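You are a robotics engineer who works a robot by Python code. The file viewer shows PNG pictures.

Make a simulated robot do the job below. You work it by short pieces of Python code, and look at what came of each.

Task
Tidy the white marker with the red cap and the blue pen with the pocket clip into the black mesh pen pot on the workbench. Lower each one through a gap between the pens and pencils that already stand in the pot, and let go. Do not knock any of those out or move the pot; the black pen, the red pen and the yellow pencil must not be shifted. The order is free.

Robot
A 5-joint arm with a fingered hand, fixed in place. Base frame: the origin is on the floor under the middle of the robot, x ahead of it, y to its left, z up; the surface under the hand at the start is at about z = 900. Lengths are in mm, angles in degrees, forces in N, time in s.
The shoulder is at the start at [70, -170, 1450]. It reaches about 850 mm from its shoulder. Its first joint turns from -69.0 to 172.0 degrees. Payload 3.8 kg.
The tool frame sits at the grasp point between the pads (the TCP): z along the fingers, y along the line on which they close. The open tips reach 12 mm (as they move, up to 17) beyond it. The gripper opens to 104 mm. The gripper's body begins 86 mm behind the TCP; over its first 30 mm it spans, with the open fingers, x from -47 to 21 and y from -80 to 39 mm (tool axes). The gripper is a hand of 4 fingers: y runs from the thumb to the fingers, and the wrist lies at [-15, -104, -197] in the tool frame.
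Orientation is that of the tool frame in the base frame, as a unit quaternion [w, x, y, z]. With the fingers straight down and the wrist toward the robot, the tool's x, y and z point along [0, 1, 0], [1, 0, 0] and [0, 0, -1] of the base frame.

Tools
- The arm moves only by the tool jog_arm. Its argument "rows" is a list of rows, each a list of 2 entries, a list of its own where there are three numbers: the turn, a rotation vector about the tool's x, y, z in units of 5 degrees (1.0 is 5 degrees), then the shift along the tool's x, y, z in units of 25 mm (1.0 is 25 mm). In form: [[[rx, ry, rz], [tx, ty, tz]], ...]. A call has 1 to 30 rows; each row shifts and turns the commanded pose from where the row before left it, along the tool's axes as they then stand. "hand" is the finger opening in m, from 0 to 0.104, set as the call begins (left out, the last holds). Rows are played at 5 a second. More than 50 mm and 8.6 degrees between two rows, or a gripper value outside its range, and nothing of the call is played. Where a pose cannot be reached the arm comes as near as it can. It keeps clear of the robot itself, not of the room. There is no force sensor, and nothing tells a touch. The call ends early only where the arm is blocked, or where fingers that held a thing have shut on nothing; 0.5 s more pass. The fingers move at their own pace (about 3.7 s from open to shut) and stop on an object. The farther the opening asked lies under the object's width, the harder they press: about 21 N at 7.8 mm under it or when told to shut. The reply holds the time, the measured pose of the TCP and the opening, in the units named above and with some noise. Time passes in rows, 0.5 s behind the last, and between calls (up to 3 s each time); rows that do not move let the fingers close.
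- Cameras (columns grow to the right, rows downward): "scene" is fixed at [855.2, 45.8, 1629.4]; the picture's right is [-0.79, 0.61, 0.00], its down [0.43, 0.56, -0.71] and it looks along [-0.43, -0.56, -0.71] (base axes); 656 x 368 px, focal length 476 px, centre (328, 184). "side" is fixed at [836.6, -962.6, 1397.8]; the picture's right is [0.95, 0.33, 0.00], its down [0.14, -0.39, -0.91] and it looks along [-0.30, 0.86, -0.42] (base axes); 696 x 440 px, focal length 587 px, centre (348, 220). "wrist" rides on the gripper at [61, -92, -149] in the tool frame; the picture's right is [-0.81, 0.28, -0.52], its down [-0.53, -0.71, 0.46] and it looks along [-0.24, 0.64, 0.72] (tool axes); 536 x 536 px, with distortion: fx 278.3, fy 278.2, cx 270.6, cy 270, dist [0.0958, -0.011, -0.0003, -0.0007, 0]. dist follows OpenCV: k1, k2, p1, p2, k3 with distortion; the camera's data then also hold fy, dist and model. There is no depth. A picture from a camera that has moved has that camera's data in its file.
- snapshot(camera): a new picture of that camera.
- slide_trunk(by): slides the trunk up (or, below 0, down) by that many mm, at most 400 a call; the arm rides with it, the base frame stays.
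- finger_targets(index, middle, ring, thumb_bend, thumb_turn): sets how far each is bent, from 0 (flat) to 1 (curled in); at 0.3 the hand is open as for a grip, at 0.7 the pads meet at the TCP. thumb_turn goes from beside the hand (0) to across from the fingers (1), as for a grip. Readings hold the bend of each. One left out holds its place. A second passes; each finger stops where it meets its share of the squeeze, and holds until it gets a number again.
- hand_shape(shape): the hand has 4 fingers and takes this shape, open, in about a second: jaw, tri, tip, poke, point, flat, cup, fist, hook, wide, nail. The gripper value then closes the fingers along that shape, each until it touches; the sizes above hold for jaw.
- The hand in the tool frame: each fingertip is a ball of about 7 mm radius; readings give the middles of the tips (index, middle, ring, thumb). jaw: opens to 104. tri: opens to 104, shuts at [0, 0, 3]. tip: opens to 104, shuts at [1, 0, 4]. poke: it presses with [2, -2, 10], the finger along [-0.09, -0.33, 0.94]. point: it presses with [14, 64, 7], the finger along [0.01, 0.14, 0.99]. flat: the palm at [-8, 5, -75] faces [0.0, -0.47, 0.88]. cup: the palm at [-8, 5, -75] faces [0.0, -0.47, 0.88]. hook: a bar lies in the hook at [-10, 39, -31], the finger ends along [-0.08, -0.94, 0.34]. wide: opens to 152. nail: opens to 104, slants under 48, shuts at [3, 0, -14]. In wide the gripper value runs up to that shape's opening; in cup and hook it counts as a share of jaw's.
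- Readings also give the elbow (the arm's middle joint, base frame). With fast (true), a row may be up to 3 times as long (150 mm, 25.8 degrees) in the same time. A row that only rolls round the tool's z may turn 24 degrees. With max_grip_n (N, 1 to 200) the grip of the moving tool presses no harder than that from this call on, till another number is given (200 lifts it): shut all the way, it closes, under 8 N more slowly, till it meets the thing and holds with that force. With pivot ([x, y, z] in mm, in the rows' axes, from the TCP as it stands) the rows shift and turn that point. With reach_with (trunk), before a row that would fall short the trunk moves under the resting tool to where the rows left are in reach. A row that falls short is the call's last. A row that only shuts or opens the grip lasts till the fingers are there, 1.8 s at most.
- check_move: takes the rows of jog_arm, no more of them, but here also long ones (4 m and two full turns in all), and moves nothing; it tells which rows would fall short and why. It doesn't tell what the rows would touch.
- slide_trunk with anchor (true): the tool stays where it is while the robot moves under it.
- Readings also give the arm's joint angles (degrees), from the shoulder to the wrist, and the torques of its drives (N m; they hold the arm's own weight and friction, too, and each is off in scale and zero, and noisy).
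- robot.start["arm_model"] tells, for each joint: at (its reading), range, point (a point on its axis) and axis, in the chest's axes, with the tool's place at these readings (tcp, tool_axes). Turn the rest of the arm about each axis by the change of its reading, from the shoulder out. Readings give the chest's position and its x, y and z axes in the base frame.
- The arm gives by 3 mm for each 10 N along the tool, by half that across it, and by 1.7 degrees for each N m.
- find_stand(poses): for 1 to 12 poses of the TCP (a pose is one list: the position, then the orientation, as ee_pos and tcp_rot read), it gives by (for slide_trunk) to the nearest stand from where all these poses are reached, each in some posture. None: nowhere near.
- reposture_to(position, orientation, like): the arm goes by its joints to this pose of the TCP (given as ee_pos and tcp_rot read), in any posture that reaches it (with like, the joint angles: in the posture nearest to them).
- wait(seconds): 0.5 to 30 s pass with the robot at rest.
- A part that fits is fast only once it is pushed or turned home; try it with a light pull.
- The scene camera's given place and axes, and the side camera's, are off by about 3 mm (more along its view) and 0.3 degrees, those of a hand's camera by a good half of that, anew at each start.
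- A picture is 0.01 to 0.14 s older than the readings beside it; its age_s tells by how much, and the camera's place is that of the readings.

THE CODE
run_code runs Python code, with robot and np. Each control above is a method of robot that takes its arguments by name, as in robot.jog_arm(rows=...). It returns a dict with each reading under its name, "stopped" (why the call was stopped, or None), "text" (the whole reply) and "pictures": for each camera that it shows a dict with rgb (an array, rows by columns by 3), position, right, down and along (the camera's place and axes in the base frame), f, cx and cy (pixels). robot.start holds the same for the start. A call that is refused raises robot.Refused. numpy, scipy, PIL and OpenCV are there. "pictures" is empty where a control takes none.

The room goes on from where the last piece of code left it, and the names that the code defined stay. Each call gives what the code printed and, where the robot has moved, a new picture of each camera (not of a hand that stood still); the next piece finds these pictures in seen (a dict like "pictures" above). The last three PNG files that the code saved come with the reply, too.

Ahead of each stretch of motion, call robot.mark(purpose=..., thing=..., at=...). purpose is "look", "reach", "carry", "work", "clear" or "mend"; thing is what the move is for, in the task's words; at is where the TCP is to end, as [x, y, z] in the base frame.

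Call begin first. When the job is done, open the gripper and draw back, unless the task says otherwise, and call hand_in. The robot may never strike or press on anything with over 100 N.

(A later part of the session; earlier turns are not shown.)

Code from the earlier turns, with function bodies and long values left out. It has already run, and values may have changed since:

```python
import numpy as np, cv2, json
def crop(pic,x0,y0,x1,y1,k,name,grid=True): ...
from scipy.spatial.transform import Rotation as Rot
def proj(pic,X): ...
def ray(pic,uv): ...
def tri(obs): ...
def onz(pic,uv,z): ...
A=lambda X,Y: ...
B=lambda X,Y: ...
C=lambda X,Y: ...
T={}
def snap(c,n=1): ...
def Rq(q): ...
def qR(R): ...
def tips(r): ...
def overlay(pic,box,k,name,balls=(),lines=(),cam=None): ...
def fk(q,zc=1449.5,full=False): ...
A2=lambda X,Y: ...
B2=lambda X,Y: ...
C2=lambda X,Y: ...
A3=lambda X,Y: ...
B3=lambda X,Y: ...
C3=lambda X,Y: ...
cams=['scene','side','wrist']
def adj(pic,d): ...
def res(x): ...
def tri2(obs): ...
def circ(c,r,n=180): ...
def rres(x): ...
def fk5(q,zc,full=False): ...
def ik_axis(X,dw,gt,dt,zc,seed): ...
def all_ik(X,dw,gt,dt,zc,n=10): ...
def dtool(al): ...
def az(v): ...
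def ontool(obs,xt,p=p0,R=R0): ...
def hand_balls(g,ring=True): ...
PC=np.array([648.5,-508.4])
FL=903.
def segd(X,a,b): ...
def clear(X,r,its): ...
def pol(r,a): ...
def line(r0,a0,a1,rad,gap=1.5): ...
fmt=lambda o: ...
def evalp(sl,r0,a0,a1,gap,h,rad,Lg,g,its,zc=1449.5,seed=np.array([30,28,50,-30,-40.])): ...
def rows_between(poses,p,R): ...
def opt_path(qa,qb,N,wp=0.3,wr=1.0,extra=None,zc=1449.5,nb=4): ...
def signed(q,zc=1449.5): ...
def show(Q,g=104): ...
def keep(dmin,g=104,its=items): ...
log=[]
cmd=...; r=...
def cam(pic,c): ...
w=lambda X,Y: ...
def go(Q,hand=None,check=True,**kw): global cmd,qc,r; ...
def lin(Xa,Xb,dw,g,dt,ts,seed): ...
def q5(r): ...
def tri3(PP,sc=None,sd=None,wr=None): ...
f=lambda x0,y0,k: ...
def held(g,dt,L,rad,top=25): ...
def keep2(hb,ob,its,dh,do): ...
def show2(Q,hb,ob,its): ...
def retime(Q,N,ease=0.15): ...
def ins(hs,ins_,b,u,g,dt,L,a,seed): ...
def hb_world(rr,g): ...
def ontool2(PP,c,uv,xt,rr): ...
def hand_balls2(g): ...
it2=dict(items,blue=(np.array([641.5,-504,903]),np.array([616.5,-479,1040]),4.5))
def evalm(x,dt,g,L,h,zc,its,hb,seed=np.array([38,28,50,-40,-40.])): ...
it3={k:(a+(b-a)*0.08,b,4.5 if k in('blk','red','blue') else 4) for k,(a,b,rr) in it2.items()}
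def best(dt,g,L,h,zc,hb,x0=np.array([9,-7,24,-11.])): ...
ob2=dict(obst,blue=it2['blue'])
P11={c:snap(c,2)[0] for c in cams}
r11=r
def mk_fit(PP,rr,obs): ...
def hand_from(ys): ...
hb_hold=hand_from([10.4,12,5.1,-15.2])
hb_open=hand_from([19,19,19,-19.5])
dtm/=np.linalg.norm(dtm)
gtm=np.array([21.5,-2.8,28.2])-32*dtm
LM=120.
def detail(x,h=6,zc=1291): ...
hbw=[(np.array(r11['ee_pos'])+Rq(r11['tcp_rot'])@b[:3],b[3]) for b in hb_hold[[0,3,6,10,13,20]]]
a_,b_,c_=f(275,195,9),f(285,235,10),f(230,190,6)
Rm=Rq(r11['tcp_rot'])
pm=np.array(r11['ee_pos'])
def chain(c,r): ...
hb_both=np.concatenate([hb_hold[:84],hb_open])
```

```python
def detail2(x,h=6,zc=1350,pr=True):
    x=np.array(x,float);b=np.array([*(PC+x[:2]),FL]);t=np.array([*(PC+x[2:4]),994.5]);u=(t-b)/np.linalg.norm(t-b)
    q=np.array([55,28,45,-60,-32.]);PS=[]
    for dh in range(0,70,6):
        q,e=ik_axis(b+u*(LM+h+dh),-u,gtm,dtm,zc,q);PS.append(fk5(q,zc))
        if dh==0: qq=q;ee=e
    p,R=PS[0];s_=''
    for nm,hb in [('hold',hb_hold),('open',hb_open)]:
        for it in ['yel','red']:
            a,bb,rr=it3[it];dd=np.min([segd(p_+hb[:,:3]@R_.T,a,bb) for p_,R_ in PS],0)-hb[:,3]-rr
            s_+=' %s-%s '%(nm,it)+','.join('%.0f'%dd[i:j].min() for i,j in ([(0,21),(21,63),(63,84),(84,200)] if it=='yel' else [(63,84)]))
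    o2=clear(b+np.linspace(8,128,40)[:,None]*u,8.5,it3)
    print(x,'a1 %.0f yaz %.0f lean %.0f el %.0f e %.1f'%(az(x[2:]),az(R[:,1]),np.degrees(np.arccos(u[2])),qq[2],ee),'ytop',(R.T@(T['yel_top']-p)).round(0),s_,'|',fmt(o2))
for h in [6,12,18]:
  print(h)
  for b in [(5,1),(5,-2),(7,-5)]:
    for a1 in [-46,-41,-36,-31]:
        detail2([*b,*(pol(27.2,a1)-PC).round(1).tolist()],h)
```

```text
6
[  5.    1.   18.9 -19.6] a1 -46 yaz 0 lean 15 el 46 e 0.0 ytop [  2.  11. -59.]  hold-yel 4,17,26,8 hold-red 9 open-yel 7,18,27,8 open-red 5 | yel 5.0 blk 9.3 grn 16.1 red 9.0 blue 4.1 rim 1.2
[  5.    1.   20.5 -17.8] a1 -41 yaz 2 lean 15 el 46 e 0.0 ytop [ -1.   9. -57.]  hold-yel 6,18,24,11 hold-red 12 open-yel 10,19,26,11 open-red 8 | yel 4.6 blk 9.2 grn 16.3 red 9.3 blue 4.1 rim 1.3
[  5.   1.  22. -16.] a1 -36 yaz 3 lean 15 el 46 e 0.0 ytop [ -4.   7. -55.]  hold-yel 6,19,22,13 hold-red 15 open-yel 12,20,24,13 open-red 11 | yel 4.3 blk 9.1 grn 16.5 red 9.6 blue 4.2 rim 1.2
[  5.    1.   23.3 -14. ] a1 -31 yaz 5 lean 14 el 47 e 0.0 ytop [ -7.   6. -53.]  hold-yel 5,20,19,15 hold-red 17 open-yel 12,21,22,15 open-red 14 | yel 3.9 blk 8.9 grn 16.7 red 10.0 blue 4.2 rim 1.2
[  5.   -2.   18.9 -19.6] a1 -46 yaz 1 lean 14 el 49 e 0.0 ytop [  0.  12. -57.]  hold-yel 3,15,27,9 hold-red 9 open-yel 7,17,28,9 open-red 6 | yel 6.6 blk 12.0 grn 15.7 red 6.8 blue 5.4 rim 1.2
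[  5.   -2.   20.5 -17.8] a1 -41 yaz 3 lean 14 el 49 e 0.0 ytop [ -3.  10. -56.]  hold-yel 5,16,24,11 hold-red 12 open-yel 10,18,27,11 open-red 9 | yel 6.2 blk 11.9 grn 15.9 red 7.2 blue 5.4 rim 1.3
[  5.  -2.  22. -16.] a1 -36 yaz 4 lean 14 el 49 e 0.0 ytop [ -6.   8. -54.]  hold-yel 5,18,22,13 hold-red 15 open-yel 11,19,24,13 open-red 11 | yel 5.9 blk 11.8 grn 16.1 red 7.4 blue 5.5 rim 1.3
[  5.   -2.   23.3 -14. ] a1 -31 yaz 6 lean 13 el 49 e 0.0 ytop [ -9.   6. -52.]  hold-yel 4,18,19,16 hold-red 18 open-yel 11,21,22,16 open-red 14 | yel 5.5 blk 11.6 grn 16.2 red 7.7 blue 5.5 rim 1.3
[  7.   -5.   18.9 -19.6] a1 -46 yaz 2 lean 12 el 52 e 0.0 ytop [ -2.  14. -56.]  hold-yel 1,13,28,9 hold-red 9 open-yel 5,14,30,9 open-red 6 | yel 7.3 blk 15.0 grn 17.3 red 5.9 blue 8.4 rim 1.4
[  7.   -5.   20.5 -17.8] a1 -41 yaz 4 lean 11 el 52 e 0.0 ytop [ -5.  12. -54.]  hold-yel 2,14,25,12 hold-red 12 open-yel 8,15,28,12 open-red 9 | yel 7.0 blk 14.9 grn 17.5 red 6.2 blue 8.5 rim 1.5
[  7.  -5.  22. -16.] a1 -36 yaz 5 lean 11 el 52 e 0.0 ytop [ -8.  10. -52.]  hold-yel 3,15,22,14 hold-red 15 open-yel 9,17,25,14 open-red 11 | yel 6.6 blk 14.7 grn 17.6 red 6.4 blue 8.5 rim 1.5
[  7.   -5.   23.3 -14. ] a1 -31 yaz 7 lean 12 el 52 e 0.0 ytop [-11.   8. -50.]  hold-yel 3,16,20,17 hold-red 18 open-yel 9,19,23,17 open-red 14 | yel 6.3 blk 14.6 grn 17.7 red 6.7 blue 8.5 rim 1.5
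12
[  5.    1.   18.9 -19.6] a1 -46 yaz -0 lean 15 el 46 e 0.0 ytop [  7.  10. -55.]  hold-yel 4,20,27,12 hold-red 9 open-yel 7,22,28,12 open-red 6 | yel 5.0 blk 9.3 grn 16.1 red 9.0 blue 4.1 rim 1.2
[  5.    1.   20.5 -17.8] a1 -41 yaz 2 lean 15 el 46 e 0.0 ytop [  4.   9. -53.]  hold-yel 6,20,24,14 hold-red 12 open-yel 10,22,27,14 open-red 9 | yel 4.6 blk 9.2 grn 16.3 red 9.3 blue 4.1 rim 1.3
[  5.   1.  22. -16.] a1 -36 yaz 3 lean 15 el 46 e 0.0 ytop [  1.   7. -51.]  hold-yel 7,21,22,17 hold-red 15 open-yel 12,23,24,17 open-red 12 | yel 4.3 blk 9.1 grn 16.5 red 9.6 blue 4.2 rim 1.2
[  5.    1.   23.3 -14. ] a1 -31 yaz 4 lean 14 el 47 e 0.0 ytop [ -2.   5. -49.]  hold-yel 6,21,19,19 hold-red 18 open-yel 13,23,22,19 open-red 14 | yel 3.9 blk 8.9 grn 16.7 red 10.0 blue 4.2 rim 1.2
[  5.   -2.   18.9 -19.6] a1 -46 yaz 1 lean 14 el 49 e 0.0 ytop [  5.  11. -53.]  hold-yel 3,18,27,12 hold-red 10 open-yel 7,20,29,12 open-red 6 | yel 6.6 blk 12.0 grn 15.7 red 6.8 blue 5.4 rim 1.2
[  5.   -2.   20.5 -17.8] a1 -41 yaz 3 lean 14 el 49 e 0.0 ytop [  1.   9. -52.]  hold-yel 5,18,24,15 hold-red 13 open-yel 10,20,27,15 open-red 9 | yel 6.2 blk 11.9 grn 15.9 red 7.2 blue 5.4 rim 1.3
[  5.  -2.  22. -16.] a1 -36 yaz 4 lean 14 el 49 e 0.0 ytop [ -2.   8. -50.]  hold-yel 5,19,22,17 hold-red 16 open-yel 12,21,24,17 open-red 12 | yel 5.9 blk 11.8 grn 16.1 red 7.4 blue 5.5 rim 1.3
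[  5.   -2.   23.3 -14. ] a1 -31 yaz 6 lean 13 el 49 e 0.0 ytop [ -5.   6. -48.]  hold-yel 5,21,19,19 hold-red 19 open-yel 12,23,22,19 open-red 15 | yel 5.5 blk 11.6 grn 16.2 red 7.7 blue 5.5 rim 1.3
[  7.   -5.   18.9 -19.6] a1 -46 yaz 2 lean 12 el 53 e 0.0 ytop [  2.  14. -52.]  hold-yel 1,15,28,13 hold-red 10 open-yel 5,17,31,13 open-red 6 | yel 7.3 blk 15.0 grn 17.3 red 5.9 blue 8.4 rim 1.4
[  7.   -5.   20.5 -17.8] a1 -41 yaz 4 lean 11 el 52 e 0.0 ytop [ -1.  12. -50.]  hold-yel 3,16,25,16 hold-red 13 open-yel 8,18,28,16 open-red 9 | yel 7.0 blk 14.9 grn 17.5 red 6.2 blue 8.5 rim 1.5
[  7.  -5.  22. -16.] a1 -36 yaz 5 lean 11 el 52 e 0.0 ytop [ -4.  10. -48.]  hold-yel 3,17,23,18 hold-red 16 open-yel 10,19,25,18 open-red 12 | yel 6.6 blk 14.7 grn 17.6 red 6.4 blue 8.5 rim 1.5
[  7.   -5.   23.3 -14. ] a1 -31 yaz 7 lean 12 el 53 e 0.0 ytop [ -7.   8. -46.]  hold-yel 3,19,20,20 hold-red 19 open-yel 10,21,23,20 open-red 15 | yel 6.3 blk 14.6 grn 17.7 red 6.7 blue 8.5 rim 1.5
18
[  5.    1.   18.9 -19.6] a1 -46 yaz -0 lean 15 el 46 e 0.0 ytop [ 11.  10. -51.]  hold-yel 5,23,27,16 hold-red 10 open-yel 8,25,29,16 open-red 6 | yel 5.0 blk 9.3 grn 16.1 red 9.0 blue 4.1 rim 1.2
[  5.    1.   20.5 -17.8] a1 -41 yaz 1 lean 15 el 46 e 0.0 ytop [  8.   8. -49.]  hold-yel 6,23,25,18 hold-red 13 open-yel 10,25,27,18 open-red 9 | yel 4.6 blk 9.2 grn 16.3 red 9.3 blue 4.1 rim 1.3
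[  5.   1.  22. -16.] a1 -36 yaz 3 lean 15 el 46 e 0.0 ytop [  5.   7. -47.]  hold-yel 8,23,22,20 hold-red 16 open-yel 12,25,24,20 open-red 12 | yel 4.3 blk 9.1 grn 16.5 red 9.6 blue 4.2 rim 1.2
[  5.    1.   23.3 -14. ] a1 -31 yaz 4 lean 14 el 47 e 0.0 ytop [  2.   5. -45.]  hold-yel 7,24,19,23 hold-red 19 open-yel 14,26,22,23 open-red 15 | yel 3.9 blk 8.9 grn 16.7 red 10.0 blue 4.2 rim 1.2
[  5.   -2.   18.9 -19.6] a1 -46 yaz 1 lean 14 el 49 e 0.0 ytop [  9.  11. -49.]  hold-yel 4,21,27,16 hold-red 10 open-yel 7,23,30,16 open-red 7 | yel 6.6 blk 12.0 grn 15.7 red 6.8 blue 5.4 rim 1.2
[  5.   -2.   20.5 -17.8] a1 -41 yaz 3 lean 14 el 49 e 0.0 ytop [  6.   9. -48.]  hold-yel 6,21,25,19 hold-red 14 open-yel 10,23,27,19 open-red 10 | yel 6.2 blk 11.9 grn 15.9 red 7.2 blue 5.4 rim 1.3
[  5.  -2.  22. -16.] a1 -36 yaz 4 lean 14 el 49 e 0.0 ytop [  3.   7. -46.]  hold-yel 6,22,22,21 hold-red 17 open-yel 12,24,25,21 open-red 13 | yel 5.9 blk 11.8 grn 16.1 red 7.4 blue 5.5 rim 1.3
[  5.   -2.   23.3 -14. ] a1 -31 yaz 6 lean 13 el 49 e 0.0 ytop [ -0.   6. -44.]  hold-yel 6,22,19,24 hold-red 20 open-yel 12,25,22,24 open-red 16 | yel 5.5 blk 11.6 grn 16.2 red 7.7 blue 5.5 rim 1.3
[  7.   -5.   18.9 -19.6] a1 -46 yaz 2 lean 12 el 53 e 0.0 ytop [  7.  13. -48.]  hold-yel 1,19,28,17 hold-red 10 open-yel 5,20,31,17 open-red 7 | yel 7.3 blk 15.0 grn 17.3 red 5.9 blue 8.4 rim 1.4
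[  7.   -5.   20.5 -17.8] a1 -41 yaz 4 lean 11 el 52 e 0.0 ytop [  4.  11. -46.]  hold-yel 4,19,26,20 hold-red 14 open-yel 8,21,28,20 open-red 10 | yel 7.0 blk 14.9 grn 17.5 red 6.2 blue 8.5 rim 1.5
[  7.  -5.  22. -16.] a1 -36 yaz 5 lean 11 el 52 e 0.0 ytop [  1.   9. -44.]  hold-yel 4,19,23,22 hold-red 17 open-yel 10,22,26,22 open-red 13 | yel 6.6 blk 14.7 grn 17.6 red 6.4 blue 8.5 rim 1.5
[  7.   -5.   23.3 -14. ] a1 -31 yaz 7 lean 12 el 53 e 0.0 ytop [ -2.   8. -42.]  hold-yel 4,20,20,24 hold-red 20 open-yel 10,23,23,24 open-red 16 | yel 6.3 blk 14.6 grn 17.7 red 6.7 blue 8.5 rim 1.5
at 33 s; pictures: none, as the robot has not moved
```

```python
bM=np.array([*(PC+[5,-1]),FL]);tM=np.array([*pol(27.0,-37),994.5]);uM=(tM-bM)/np.linalg.norm(tM-bM)
E75=bM+uM*76+np.array([-4.5,1.5,0]);print(E75,uM)
OFF=np.array([0.,0,0.7])
qh,e=ik_axis(E75+[0,0,92]+uM*LM-OFF,-uM,gtm,dtm,1449.5,np.array([55,28,45,-60,-32.]));print(qh,e)
obm=held(gtm,dtm,LM-6,9,10)
ob3={k:v for k,v in ob2.items() if k!='marker'}
def keep3(q,p,R):
    o=[];N=len(p)-1
    for n,(a,b) in enumerate(zip(p,R)):
        k=min(1,0.6+0.1*(N-n),0.1+0.3*n)
        o+=[max(0,k*40-min(clear(a+hb_hold[::3,:3]@b.T,hb_hold[::3,3],ob3).values())),max(0,k*28-min(clear(a+obm[:,:3]@b.T,obm[:,3],ob3).values()))]
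    return 0.8*np.array(o)
Qc=retime(opt_path(qc,qh,22,0.3,0.6,keep3,nb=5),29)
show2(Qc,hb_hold,obm,ob3)
print(robot.check_move(rows=rows_between([fk5(q,1449.5) for q in Qc[1:]],*cmd))['text'])
```

```text
[ 662.36 -520.2   976.8 ] [ 0.18 -0.16  0.97]
[ 56.53  28.35  48.   -64.85 -36.55] 8.799916800254493e-13
[ 20.  16.  81. -70. 109.] [ 627. -311. 1002.] [ 743. -299.  990.] sg -26 sw 17 hand box 23 obj box -0 
[ 21.  16.  80. -70. 108.] [ 629. -313. 1004.] [ 745. -299.  992.] sg -26 sw 17 hand box 24 obj box 2 step 4 mm 1.4 deg
[ 21.  16.  80. -71. 105.] [ 632. -317. 1010.] [ 747. -299.  996.] sg -27 sw 18 hand box 26 obj box 7 step 7 mm 2.6 deg
[ 23.  17.  79. -71. 101.] [ 637. -322. 1017.] [ 751. -299. 1001.] sg -27 sw 18 hand box 30 obj box 13 step 10 mm 3.8 deg
[ 24.  17.  79. -71.  96.] [ 643. -330. 1025.] [ 755. -300. 1007.] sg -28 sw 18 hand box 35 obj box 21 step 13 mm 5.1 deg
[ 26.  18.  78. -71.  90.] [ 648. -338. 1033.] [ 757. -301. 1010.] sg -28 sw 18 hand box 39 obj box 27 step 12 mm 5.3 deg
[ 27.  19.  76. -70.  84.] [ 653. -346. 1038.] [ 758. -304. 1011.] sg -28 sw 19 hand box 42 obj box 30 step 11 mm 5.3 deg
[ 28.  19.  75. -69.  79.] [ 656. -354. 1042.] [ 758. -306. 1009.] sg -28 sw 19 hand box 45 obj box 32 step 10 mm 5.4 deg
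[ 29.  20.  73. -69.  73.] [ 659. -362. 1045.] [ 757. -309. 1007.] sg -29 sw 19 hand box 49 obj box 33 step 9 mm 5.4 deg
[ 31.  20.  72. -69.  67.] [ 661. -369. 1048.] [ 754. -313. 1005.] sg -29 sw 19 hand blk 47 obj box 33 step 9 mm 5.3 deg
[ 32.  21.  70. -69.  61.] [ 663. -376. 1053.] [ 751. -316. 1003.] sg -30 sw 19 hand blk 44 obj box 33 step 9 mm 5.3 deg
[ 34.  21.  69. -69.  56.] [ 665. -383. 1059.] [ 747. -320. 1003.] sg -31 sw 19 hand blk 43 obj box 34 step 9 mm 5.2 deg
[ 35.  22.  68. -69.  50.] [ 667. -390. 1066.] [ 742. -325. 1003.] sg -32 sw 19 hand blk 43 obj box 34 step 10 mm 5.2 deg
[ 37.  22.  67. -70.  44.] [ 669. -397. 1073.] [ 738. -331. 1005.] sg -33 sw 19 hand blk 43 obj box 33 step 11 mm 5.1 deg
[ 38.  22.  66. -70.  39.] [ 671. -405. 1081.] [ 733. -339. 1007.] sg -33 sw 18 hand blk 44 obj box 32 step 11 mm 5.1 deg
[ 40.  23.  65. -69.  33.] [ 673. -414. 1088.] [ 730. -348. 1010.] sg -34 sw 18 hand yel 44 obj box 31 step 12 mm 5.0 deg
[ 41.  23.  63. -68.  28.] [ 676. -423. 1095.] [ 726. -358. 1012.] sg -34 sw 18 hand yel 40 obj box 31 step 12 mm 5.0 deg
[ 42.  24.  62. -67.  22.] [ 679. -432. 1102.] [ 723. -368. 1014.] sg -34 sw 18 hand yel 40 obj box 32 step 11 mm 4.9 deg
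[ 44.  24.  61. -67.  17.] [ 682. -440. 1109.] [ 720. -379. 1017.] sg -34 sw 18 hand yel 40 obj box 34 step 11 mm 4.8 deg
[ 45.  24.  59. -67.  12.] [ 684. -448. 1117.] [ 715. -388. 1021.] sg -34 sw 17 hand yel 42 obj box 38 step 11 mm 4.8 deg
[ 47.  24.  58. -67.   6.] [ 686. -454. 1126.] [ 710. -397. 1027.] sg -35 sw 17 hand yel 47 obj yel 44 step 11 mm 4.7 deg
[ 49.  25.  57. -68.   1.] [ 687. -460. 1137.] [ 704. -406. 1034.] sg -37 sw 16 hand yel 56 obj yel 43 step 12 mm 4.8 deg
[ 50.  25.  55. -69.  -5.] [ 687. -465. 1148.] [ 697. -416. 1042.] sg -39 sw 16 hand yel 64 obj yel 41 step 13 mm 4.8 deg
[ 52.  25.  54. -70. -11.] [ 687. -473. 1159.] [ 690. -428. 1051.] sg -40 sw 15 hand yel 71 obj yel 37 step 13 mm 4.9 deg
[ 54.  26.  53. -70. -16.] [ 687. -482. 1168.] [ 682. -442. 1058.] sg -41 sw 15 hand yel 77 obj yel 29 step 13 mm 5.0 deg
[ 55.  26.  52. -69. -22.] [ 686. -495. 1176.] [ 676. -461. 1064.] sg -41 sw 15 hand yel 83 obj blk 17 step 14 mm 5.2 deg
[ 56.  27.  50. -68. -28.] [ 686. -509. 1181.] [ 671. -483. 1068.] sg -40 sw 15 hand yel 89 obj yel 7 step 15 mm 5.1 deg
[ 56.  28.  49. -67. -32.] [ 686. -521. 1185.] [ 667. -501. 1071.] sg -40 sw 15 hand yel 94 obj yel 10 step 13 mm 3.9 deg
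[ 56.  28.  48. -65. -35.] [ 685. -529. 1187.] [ 665. -514. 1073.] sg -39 sw 15 hand yel 98 obj yel 19 step 9 mm 2.7 deg
[ 57.  28.  48. -65. -37.] [ 685. -534. 1188.] [ 663. -521. 1074.] sg -39 sw 15 hand yel 101 obj yel 24 step 5 mm 1.5 deg
every row is in reach
fingertips at the last pose, as now bent (base frame): [[694.0, -531.0, 1180.0], [698.0, -545.0, 1190.0], [692.0, -556.0, 1205.0], [670.0, -537.0, 1189.0]]
at 33 s; pictures: scene, wrist, side
```

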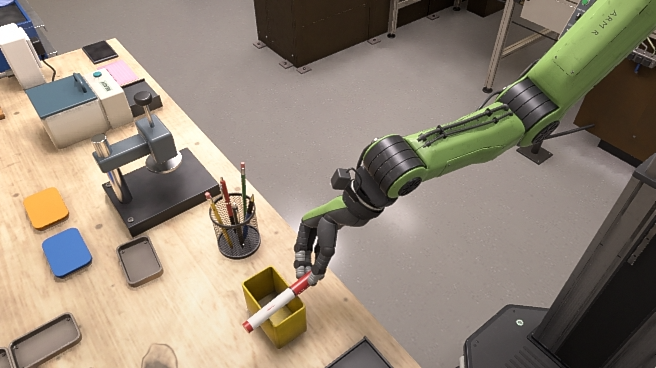

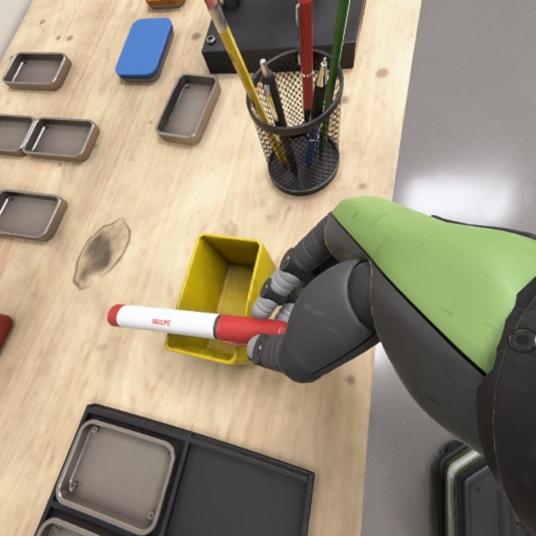

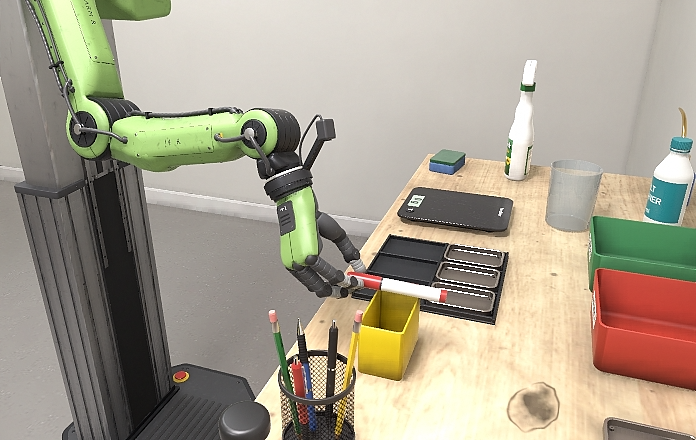

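```python
DZ=120
qh,e=ik_axis(E75+[0,0,DZ]+uM*LM-OFF,-uM,gtm,dtm,1449.5,qh);print(qh,e)
def keep3(q,p,R):
    o=[]
    for n,(a,b) in enumerate(zip(p,R)):
        k=min(1,0.1+0.3*n)
        o+=[max(0,k*40-min(clear(a+hb_hold[::3,:3]@b.T,hb_hold[::3,3],ob3).values())),max(0,k*28-min(clear(a+obm[:,:3]@b.T,obm[:,3],ob3).values()))]
    return 1.0*np.array(o)
Qc=retime(opt_path(qc,qh,22,0.3,0.6,keep3,nb=5),30)
show2(Qc,hb_hold,obm,ob3)
mc=min(min(clear(fk5(q,1449.5)[0]+obm[:,:3]@fk5(q,1449.5)[1].T,obm[:,3],it2).values()) for q in Qc);print(mc)
if mc>18:
    go(list(Qc[1:]))
    P12={c:snap(c,2)[0] for c in cams};r12=r
    Rm=Rq(r['tcp_rot']);pm=np.array(r['ee_pos'])
    Lp=[np.array([pm+Rm@(gtm-15*dtm),pm+Rm@(gtm+LM*dtm)])]
    hbw=[(pm+Rm@b[:3],b[3]) for b in hb_hold[[0,6,13,20,41,62,76,83]]]
    overlay(P12['scene'],(150,60,290,230),6,'a.png',hbw,Lp,cam(P12['scene'],'scene'))
    overlay(P12['side'],(290,120,420,340),5,'b.png',hbw,Lp,cam(P12['side'],'side'))
    overlay(P12['wrist'],(0,200,360,440),3,'c.png',[],Lp,cam(P12['wrist'],'wrist'))
```

```text
[ 58.56  28.7   49.83 -68.48 -37.55] 5.096249241299253e-13
[ 20.  16.  81. -70. 109.] [ 627. -311. 1002.] [ 743. -299.  990.] sg -26 sw 17 hand box 23 obj box -0 
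[ 21.  16.  80. -71. 108.] [ 628. -313. 1004.] [ 744. -299.  992.] sg -26 sw 17 hand box 25 obj box 2 step 4 mm 1.4 deg
[ 21.  16.  80. -71. 105.] [ 631. -318. 1009.] [ 746. -300.  995.] sg -27 sw 18 hand box 27 obj box 6 step 7 mm 2.6 deg
[ 22.  17.  80. -72. 101.] [ 634. -324. 1017.] [ 748. -301. 1000.] sg -28 sw 18 hand box 31 obj box 12 step 10 mm 3.7 deg
[ 24.  18.  79. -72.  96.] [ 638. -332. 1026.] [ 750. -304. 1005.] sg -29 sw 18 hand box 38 obj box 20 step 13 mm 4.8 deg
[ 25.  19.  79. -73.  91.] [ 642. -341. 1034.] [ 751. -306. 1010.] sg -30 sw 19 hand box 43 obj box 27 step 13 mm 5.2 deg
[ 27.  19.  78. -73.  85.] [ 646. -349. 1042.] [ 752. -309. 1013.] sg -31 sw 19 hand box 49 obj box 32 step 12 mm 5.1 deg
[ 28.  20.  77. -74.  80.] [ 649. -357. 1050.] [ 751. -313. 1015.] sg -32 sw 19 hand box 56 obj box 37 step 11 mm 5.1 deg
[ 30.  21.  76. -74.  74.] [ 651. -365. 1056.] [ 750. -316. 1016.] sg -32 sw 19 hand blk 52 obj box 40 step 11 mm 5.0 deg
[ 31.  21.  74. -74.  69.] [ 653. -374. 1063.] [ 747. -321. 1017.] sg -33 sw 19 hand blk 50 obj box 43 step 11 mm 5.0 deg
[ 33.  22.  73. -75.  63.] [ 655. -382. 1070.] [ 744. -326. 1018.] sg -35 sw 19 hand blk 50 obj box 44 step 11 mm 5.1 deg
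[ 35.  22.  72. -75.  57.] [ 656. -391. 1078.] [ 739. -332. 1020.] sg -36 sw 19 hand blk 51 obj box 45 step 12 mm 5.0 deg
[ 36.  23.  71. -76.  52.] [ 658. -399. 1087.] [ 735. -338. 1023.] sg -37 sw 19 hand blk 51 obj box 45 step 12 mm 5.0 deg
[ 38.  23.  70. -76.  46.] [ 659. -408. 1095.] [ 730. -345. 1026.] sg -38 sw 19 hand yel 53 obj box 45 step 12 mm 5.0 deg
[ 39.  24.  69. -76.  40.] [ 660. -416. 1104.] [ 724. -353. 1030.] sg -39 sw 19 hand yel 52 obj box 46 step 12 mm 4.9 deg
[ 41.  24.  68. -76.  35.] [ 662. -425. 1113.] [ 719. -361. 1034.] sg -39 sw 19 hand yel 52 obj box 47 step 12 mm 4.9 deg
[ 42.  25.  66. -76.  29.] [ 663. -433. 1121.] [ 715. -369. 1037.] sg -40 sw 19 hand yel 54 obj box 49 step 12 mm 4.8 deg
[ 44.  25.  65. -76.  24.] [ 665. -441. 1129.] [ 709. -378. 1041.] sg -40 sw 18 hand yel 57 obj box 53 step 11 mm 4.8 deg
[ 45.  26.  64. -76.  18.] [ 666. -448. 1137.] [ 704. -387. 1045.] sg -41 sw 18 hand yel 60 obj box 57 step 11 mm 4.8 deg
[ 47.  26.  62. -76.  13.] [ 667. -457. 1146.] [ 697. -397. 1050.] sg -42 sw 18 hand yel 65 obj yel 55 step 12 mm 4.9 deg
[ 48.  26.  61. -76.   7.] [ 667. -465. 1155.] [ 690. -408. 1055.] sg -43 sw 17 hand yel 70 obj yel 51 step 12 mm 4.9 deg
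[ 50.  27.  60. -77.   2.] [ 666. -473. 1164.] [ 682. -419. 1061.] sg -44 sw 17 hand yel 76 obj blk 47 step 13 mm 4.9 deg
[ 52.  27.  59. -77.  -4.] [ 666. -482. 1173.] [ 673. -431. 1068.] sg -45 sw 17 hand yel 84 obj blk 38 step 13 mm 4.9 deg
[ 53.  27.  57. -77. -10.] [ 665. -490. 1183.] [ 666. -444. 1075.] sg -46 sw 16 hand yel 92 obj blk 30 step 13 mm 4.9 deg
[ 55.  28.  56. -77. -15.] [ 666. -499. 1191.] [ 660. -457. 1082.] sg -46 sw 16 hand yel 100 obj blk 27 step 12 mm 4.8 deg
[ 56.  28.  55. -76. -21.] [ 668. -507. 1199.] [ 656. -471. 1088.] sg -46 sw 15 hand yel 107 obj blk 29 step 11 mm 4.8 deg
[ 57.  28.  53. -74. -26.] [ 671. -515. 1205.] [ 656. -486. 1093.] sg -45 sw 15 hand yel 114 obj yel 27 step 11 mm 4.7 deg
[ 58.  29.  52. -72. -31.] [ 676. -523. 1210.] [ 657. -499. 1097.] sg -44 sw 15 hand yel 119 obj yel 27 step 10 mm 4.4 deg
[ 58.  29.  51. -71. -34.] [ 680. -528. 1213.] [ 660. -510. 1099.] sg -43 sw 15 hand yel 123 obj yel 29 step 8 mm 3.4 deg
[ 58.  29.  50. -69. -36.] [ 683. -532. 1215.] [ 662. -517. 1101.] sg -42 sw 15 hand yel 126 obj yel 32 step 5 mm 2.3 deg
[ 59.  29.  50. -68. -38.] [ 685. -534. 1216.] [ 663. -521. 1102.] sg -41 sw 15 hand yel 128 obj yel 34 step 3 mm 1.3 deg
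26.53602204294004
stopped None pos [684.1, -534.7, 1217.5] err [-1.02 -0.71  0.44] rot [ 0.1   0.18 -0.04] gap 9.7 chest [0.1, -0.6, 1448.9]
[[5.8, 9.7, 3.9], [-10.4, 12.3, 4.4], [-28.6, 5.1, -0.3], [0.1, -15.2, 2.0]] [0.68, 0.66, 0.71, 0.64, 1.0] [58.9, 28.8, 0.0, 49.6, 0.0, -68.7, -37.8]
at 39 s; pictures: scene, wrist, side, a.png, b.png, c.png
```

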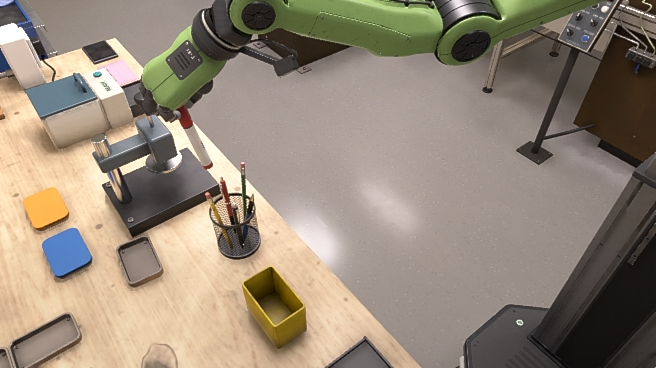

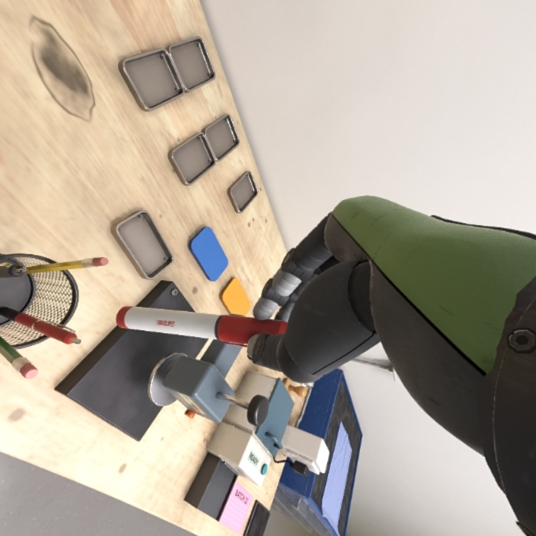

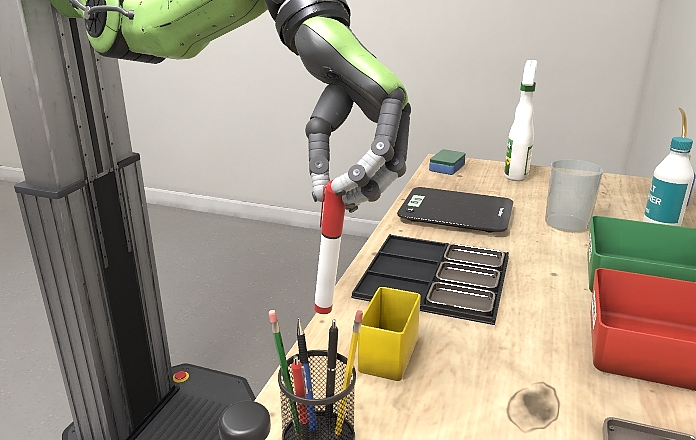

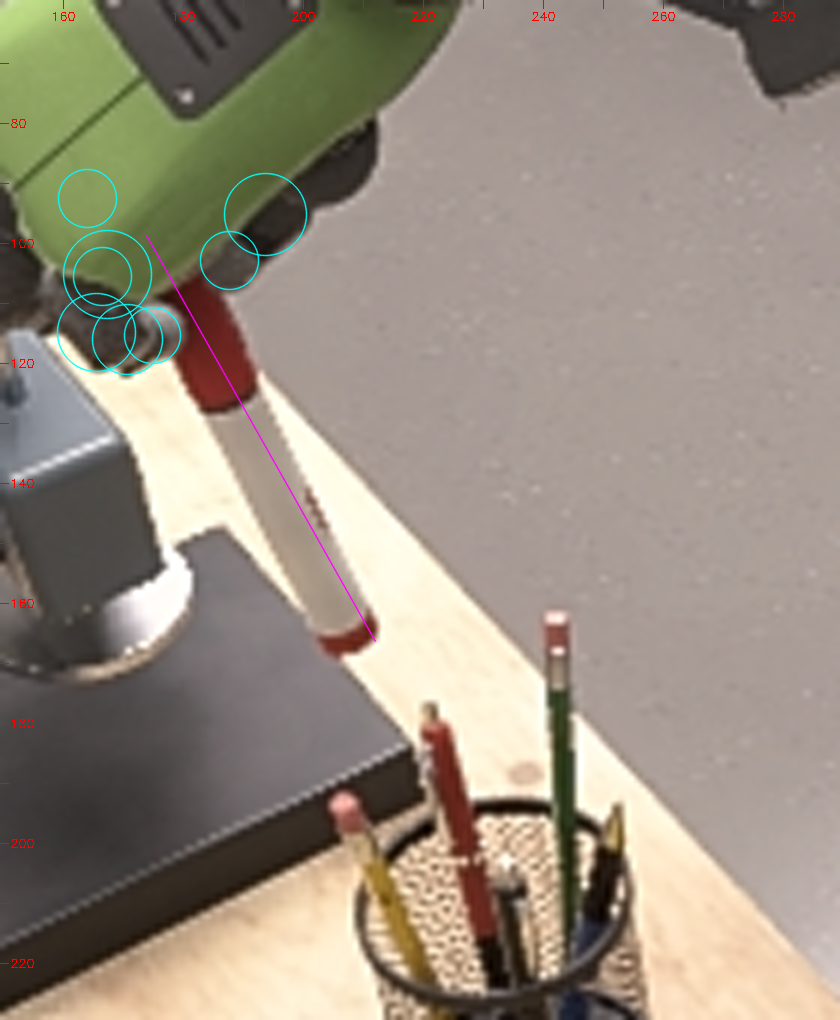

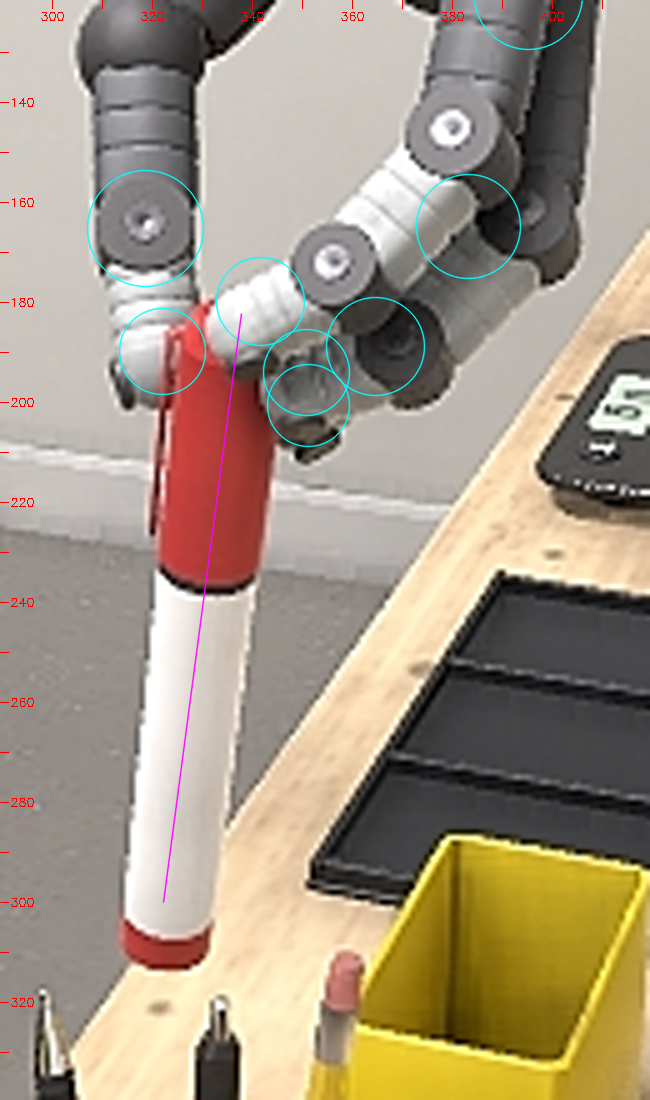

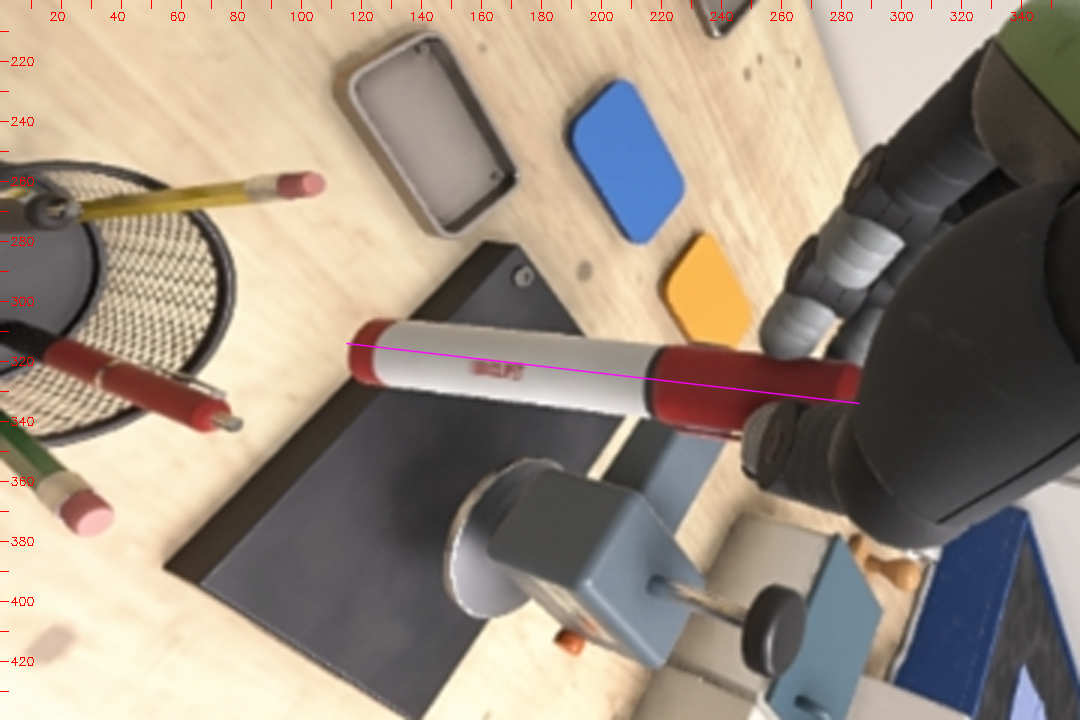

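```python
a_,b_,c_=f(150,60,6),f(290,120,5),f(0,200,3)
o12,d12=mk_fit(P12,r12,[(a_(229,394),b_(207,572),c_(660,381)),(a_(343,624),b_(168,916),c_(388,353))])
dtm=Rm.T@d12;gtm=Rm.T@(o12[0]-pm)-32*dtm;E=o12[1]+8*d12;print(gtm,E,E[:2]-PC,np.linalg.norm(E[:2]-PC))
for t_ in r['fingertips']:
    v=np.array(t_)-gtm;al=v@dtm;v=v-al*dtm;print('along %.1f dist %.1f y %.1f n %.1f'%(al,np.linalg.norm(v),v[1],v@np.cross(dtm,[0,1,0])))
print([ (k,proj(cam(P12['wrist'],'wrist'),T[k])[0]-c_(*uv)) for k,uv in [('blk_top',(66,208)),('red_top',(236,424)),('grn_top',(92,516)),('yel_top',(316,184))]])
Pn,_=snap('wrist',1);overlay(Pn,(0,200,360,440),3,'c.png',[],Lp,cam(P12['wrist'],'wrist'))
for sl in [0,3]:
  d0=dtm.copy();dtm=Rot.from_rotvec([0,-np.radians(sl),0]).apply(d0)
  for b in [(5,-2),(7,-4),(9,-6)]:
    for a1 in [-40,-35,-30]:
        detail2([*b,*(pol(27.0,a1)-PC).round(1).tolist()],8,1364.5)
  dtm=d0
```

```text
[ 677.47 -538.84 1178.75] [array([-0.5,  0. ]), array([ 0.1, -0.5]), array([-1.2,  0.6])] [20.82 -1.73 33.57]
[ 665.45 -529.43 1100.13] [array([ 0.1, -0.2]), array([-0. ,  0.2]), array([-0.1, -0.4])] [76.95 -2.83 90.68]
len 80.08751132742171
[-0.15  0.12 -0.98] [ 0.7  -0.01  0.71] 45.50040979788242 z at far rim [ 709.   -563.53 1384.99]
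[-1.61 -1.29 10.74] [ 664.25 -528.49 1092.27] [ 15.75 -20.09] 25.529099736487566
along 0.2 dist 14.9 y 11.0 n -10.1
along -10.9 dist 13.6 y 13.4 n 1.8
along -26.9 dist 13.0 y 6.0 n 11.5
along -4.8 dist 15.8 y -14.0 n -7.3
[('blk_top', array([1.5 , 1.66])), ('red_top', array([-2.45,  0.05])), ('grn_top', array([-0.14,  1.94])), ('yel_top', array([-1.61,  0.95]))]
[  5.   -2.   20.7 -17.4] a1 -40 yaz 2 lean 14 el 42 e 0.0 ytop [  1.   8. -50.]  hold-yel 5,20,22,17 hold-red 15 open-yel 11,22,25,17 open-red 12 | yel 6.2 blk 11.9 grn 15.9 red 7.2 blue 5.4 rim 1.4
[  5.   -2.   22.1 -15.5] a1 -35 yaz 4 lean 13 el 43 e 0.0 ytop [ -2.   6. -48.]  hold-yel 5,21,20,19 hold-red 18 open-yel 11,23,23,19 open-red 15 | yel 5.8 blk 11.7 grn 16.1 red 7.5 blue 5.4 rim 1.5
[  5.   -2.   23.4 -13.5] a1 -30 yaz 5 lean 13 el 43 e 0.0 ytop [ -5.   4. -46.]  hold-yel 4,22,18,22 hold-red 21 open-yel 11,24,20,22 open-red 17 | yel 5.5 blk 11.6 grn 16.2 red 7.8 blue 5.4 rim 1.5
[  7.   -4.   20.7 -17.4] a1 -40 yaz 3 lean 12 el 46 e 0.0 ytop [ -0.   9. -49.]  hold-yel 3,18,23,18 hold-red 15 open-yel 10,20,26,18 open-red 12 | yel 6.3 blk 13.9 grn 17.5 red 6.9 blue 7.9 rim 1.6
[  7.   -4.   22.1 -15.5] a1 -35 yaz 4 lean 12 el 46 e 0.0 ytop [ -3.   8. -47.]  hold-yel 3,19,21,20 hold-red 18 open-yel 10,21,24,20 open-red 14 | yel 5.9 blk 13.8 grn 17.7 red 7.1 blue 7.9 rim 1.6
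[  7.   -4.   23.4 -13.5] a1 -30 yaz 6 lean 12 el 47 e 0.0 ytop [ -7.   6. -45.]  hold-yel 3,20,18,22 hold-red 21 open-yel 9,23,22,22 open-red 17 | yel 5.5 blk 13.6 grn 17.8 red 7.4 blue 7.9 rim 1.6
[  9.   -6.   20.7 -17.4] a1 -40 yaz 3 lean 10 el 50 e 0.0 ytop [ -2.  11. -48.]  hold-yel 2,16,24,18 hold-red 15 open-yel 8,18,27,18 open-red 12 | yel 6.6 blk 16.1 grn 19.3 red 6.8 blue 10.4 rim 1.6
[  9.   -6.   22.1 -15.5] a1 -35 yaz 5 lean 10 el 50 e 0.0 ytop [ -5.  10. -46.]  hold-yel 1,17,21,20 hold-red 18 open-yel 8,19,25,20 open-red 14 | yel 6.3 blk 15.9 grn 19.4 red 7.1 blue 10.5 rim 1.7
[  9.   -6.   23.4 -13.5] a1 -30 yaz 6 lean 10 el 50 e 0.0 ytop [ -8.   8. -44.]  hold-yel 1,18,19,22 hold-red 21 open-yel 8,21,22,22 open-red 17 | yel 5.9 blk 15.8 grn 19.5 red 7.4 blue 10.4 rim 1.6
[  5.   -2.   20.7 -17.4] a1 -40 yaz 0 lean 14 el 38 e 0.0 ytop [  4.   6. -50.]  hold-yel 7,23,22,18 hold-red 16 open-yel 13,25,24,18 open-red 12 | yel 6.2 blk 11.9 grn 15.9 red 7.2 blue 5.4 rim 1.4
[  5.   -2.   22.1 -15.5] a1 -35 yaz 2 lean 13 el 38 e 0.0 ytop [  1.   5. -48.]  hold-yel 6,23,19,20 hold-red 18 open-yel 13,25,22,20 open-red 15 | yel 5.8 blk 11.7 grn 16.1 red 7.5 blue 5.4 rim 1.5
[  5.   -2.   23.4 -13.5] a1 -30 yaz 3 lean 13 el 39 e 0.0 ytop [ -2.   3. -47.]  hold-yel 5,23,17,22 hold-red 21 open-yel 12,26,20,22 open-red 18 | yel 5.5 blk 11.6 grn 16.2 red 7.8 blue 5.4 rim 1.5
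[  7.   -4.   20.7 -17.4] a1 -40 yaz 0 lean 12 el 42 e 0.0 ytop [  3.   8. -49.]  hold-yel 5,21,23,18 hold-red 15 open-yel 11,23,25,18 open-red 12 | yel 6.3 blk 13.9 grn 17.5 red 6.9 blue 7.9 rim 1.6
[  7.   -4.   22.1 -15.5] a1 -35 yaz 2 lean 12 el 42 e 0.0 ytop [ -0.   6. -47.]  hold-yel 5,21,20,20 hold-red 18 open-yel 11,23,23,20 open-red 15 | yel 5.9 blk 13.8 grn 17.7 red 7.1 blue 7.9 rim 1.6
[  7.   -4.   23.4 -13.5] a1 -30 yaz 4 lean 12 el 43 e 0.0 ytop [ -4.   5. -45.]  hold-yel 4,22,18,22 hold-red 21 open-yel 11,24,21,22 open-red 18 | yel 5.5 blk 13.6 grn 17.8 red 7.4 blue 7.9 rim 1.6
[  9.   -6.   20.7 -17.4] a1 -40 yaz 1 lean 10 el 46 e 0.0 ytop [  2.  10. -48.]  hold-yel 4,19,23,18 hold-red 15 open-yel 10,21,26,18 open-red 12 | yel 6.6 blk 16.1 grn 19.3 red 6.8 blue 10.4 rim 1.6
[  9.   -6.   22.1 -15.5] a1 -35 yaz 2 lean 10 el 46 e 0.0 ytop [ -2.   8. -46.]  hold-yel 3,20,21,20 hold-red 18 open-yel 10,22,24,20 open-red 15 | yel 6.3 blk 15.9 grn 19.4 red 7.1 blue 10.5 rim 1.7
[  9.   -6.   23.4 -13.5] a1 -30 yaz 4 lean 10 el 47 e 0.0 ytop [ -5.   7. -44.]  hold-yel 3,20,18,22 hold-red 21 open-yel 9,23,22,22 open-red 18 | yel 5.9 blk 15.8 grn 19.5 red 7.4 blue 10.4 rim 1.6
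at 39 s; pictures: c.png
```

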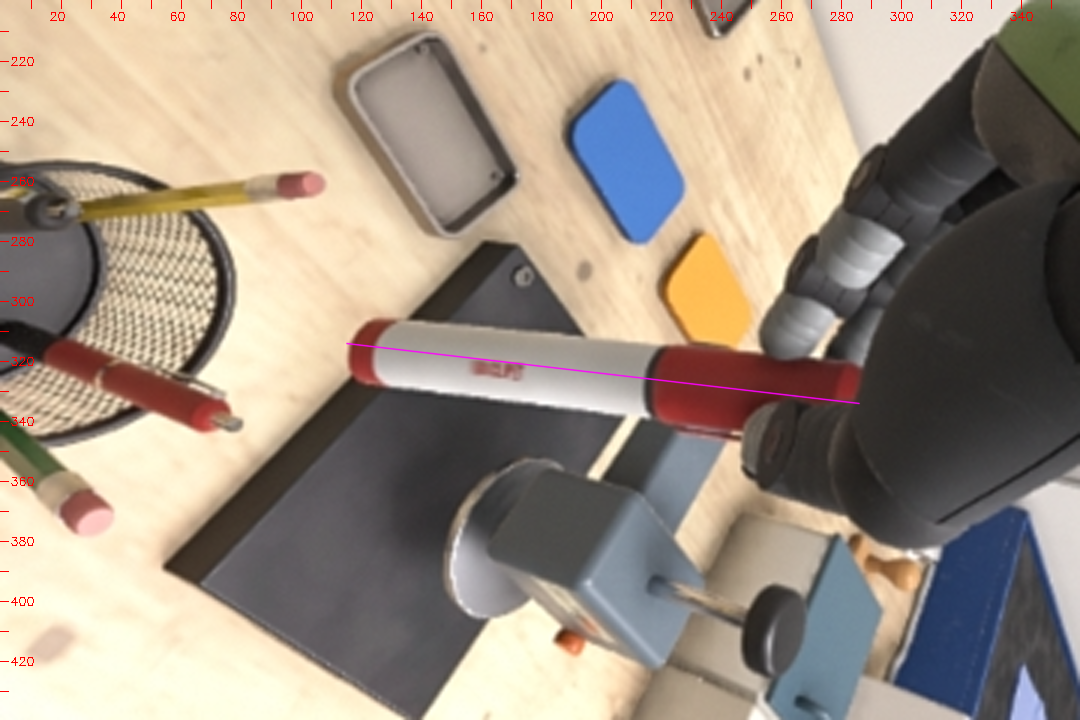

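```python
r=robot.slide_trunk(by=-85);log.append(r);print(r['text'])
P13={c:snap(c,2)[0] for c in cams};r13=r
Rm=Rq(r['tcp_rot']);pm=np.array(r['ee_pos'])
Lp=[np.array([pm+Rm@(gtm-15*dtm),pm+Rm@(gtm+LM*dtm)])]
hbw=[(pm+Rm@b[:3],b[3]) for b in hb_hold[[6,13,20,41,62,76,83]]]
bl=[(T[k],1) for k in ['yel_top','grn_top','red_top','blk_top','yel_fer','grn_fer','red_ring']]
overlay(P13['scene'],(160,105,270,260),7,'a.png',hbw+bl,Lp,cam(P13['scene'],'scene'))
overlay(P13['side'],(265,200,420,410),5,'b.png',hbw+bl,Lp,cam(P13['side'],'side'))
overlay(P13['wrist'],(0,200,360,480),3,'c.png',hbw+bl,Lp+[circ([*PC,997],39)],cam(P13['wrist'],'wrist'))
```

```text
time_s: 40.7
ee_pos: [683.9, -534.2, 1133.5]
tcp_rot: [0.189, 0.635, 0.701, -0.264]
finger_gap: 9.7
shape: jaw
bend: [0.68, 0.66, 0.71, 0.64, 1.0]
fingertips: [[5.8, 9.7, 3.9], [-10.4, 12.3, 4.4], [-28.6, 5.1, -0.3], [0.1, -15.2, 2.0]]
joint angles: [58.7, 28.8, 0.0, 49.8, 0.0, -68.8, -37.7]
joint torques: [18.35, 4.11, -0.05, 5.53, 0.03, 1.2, -0.01]
elbow: [336.9, -331.1, 1237.0]
trunk travel left (down, up): [-817.0, 123.0]
chest position: [-0.3, -0.2, 1365.0]
chest axes: [[1.0, 0.0, 0.0002], [0.0, 1.0, 0.0], [-0.0002, 0.0, 1.0]]
at 41 s; pictures: scene, wrist, side, a.png, b.png, c.png
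```

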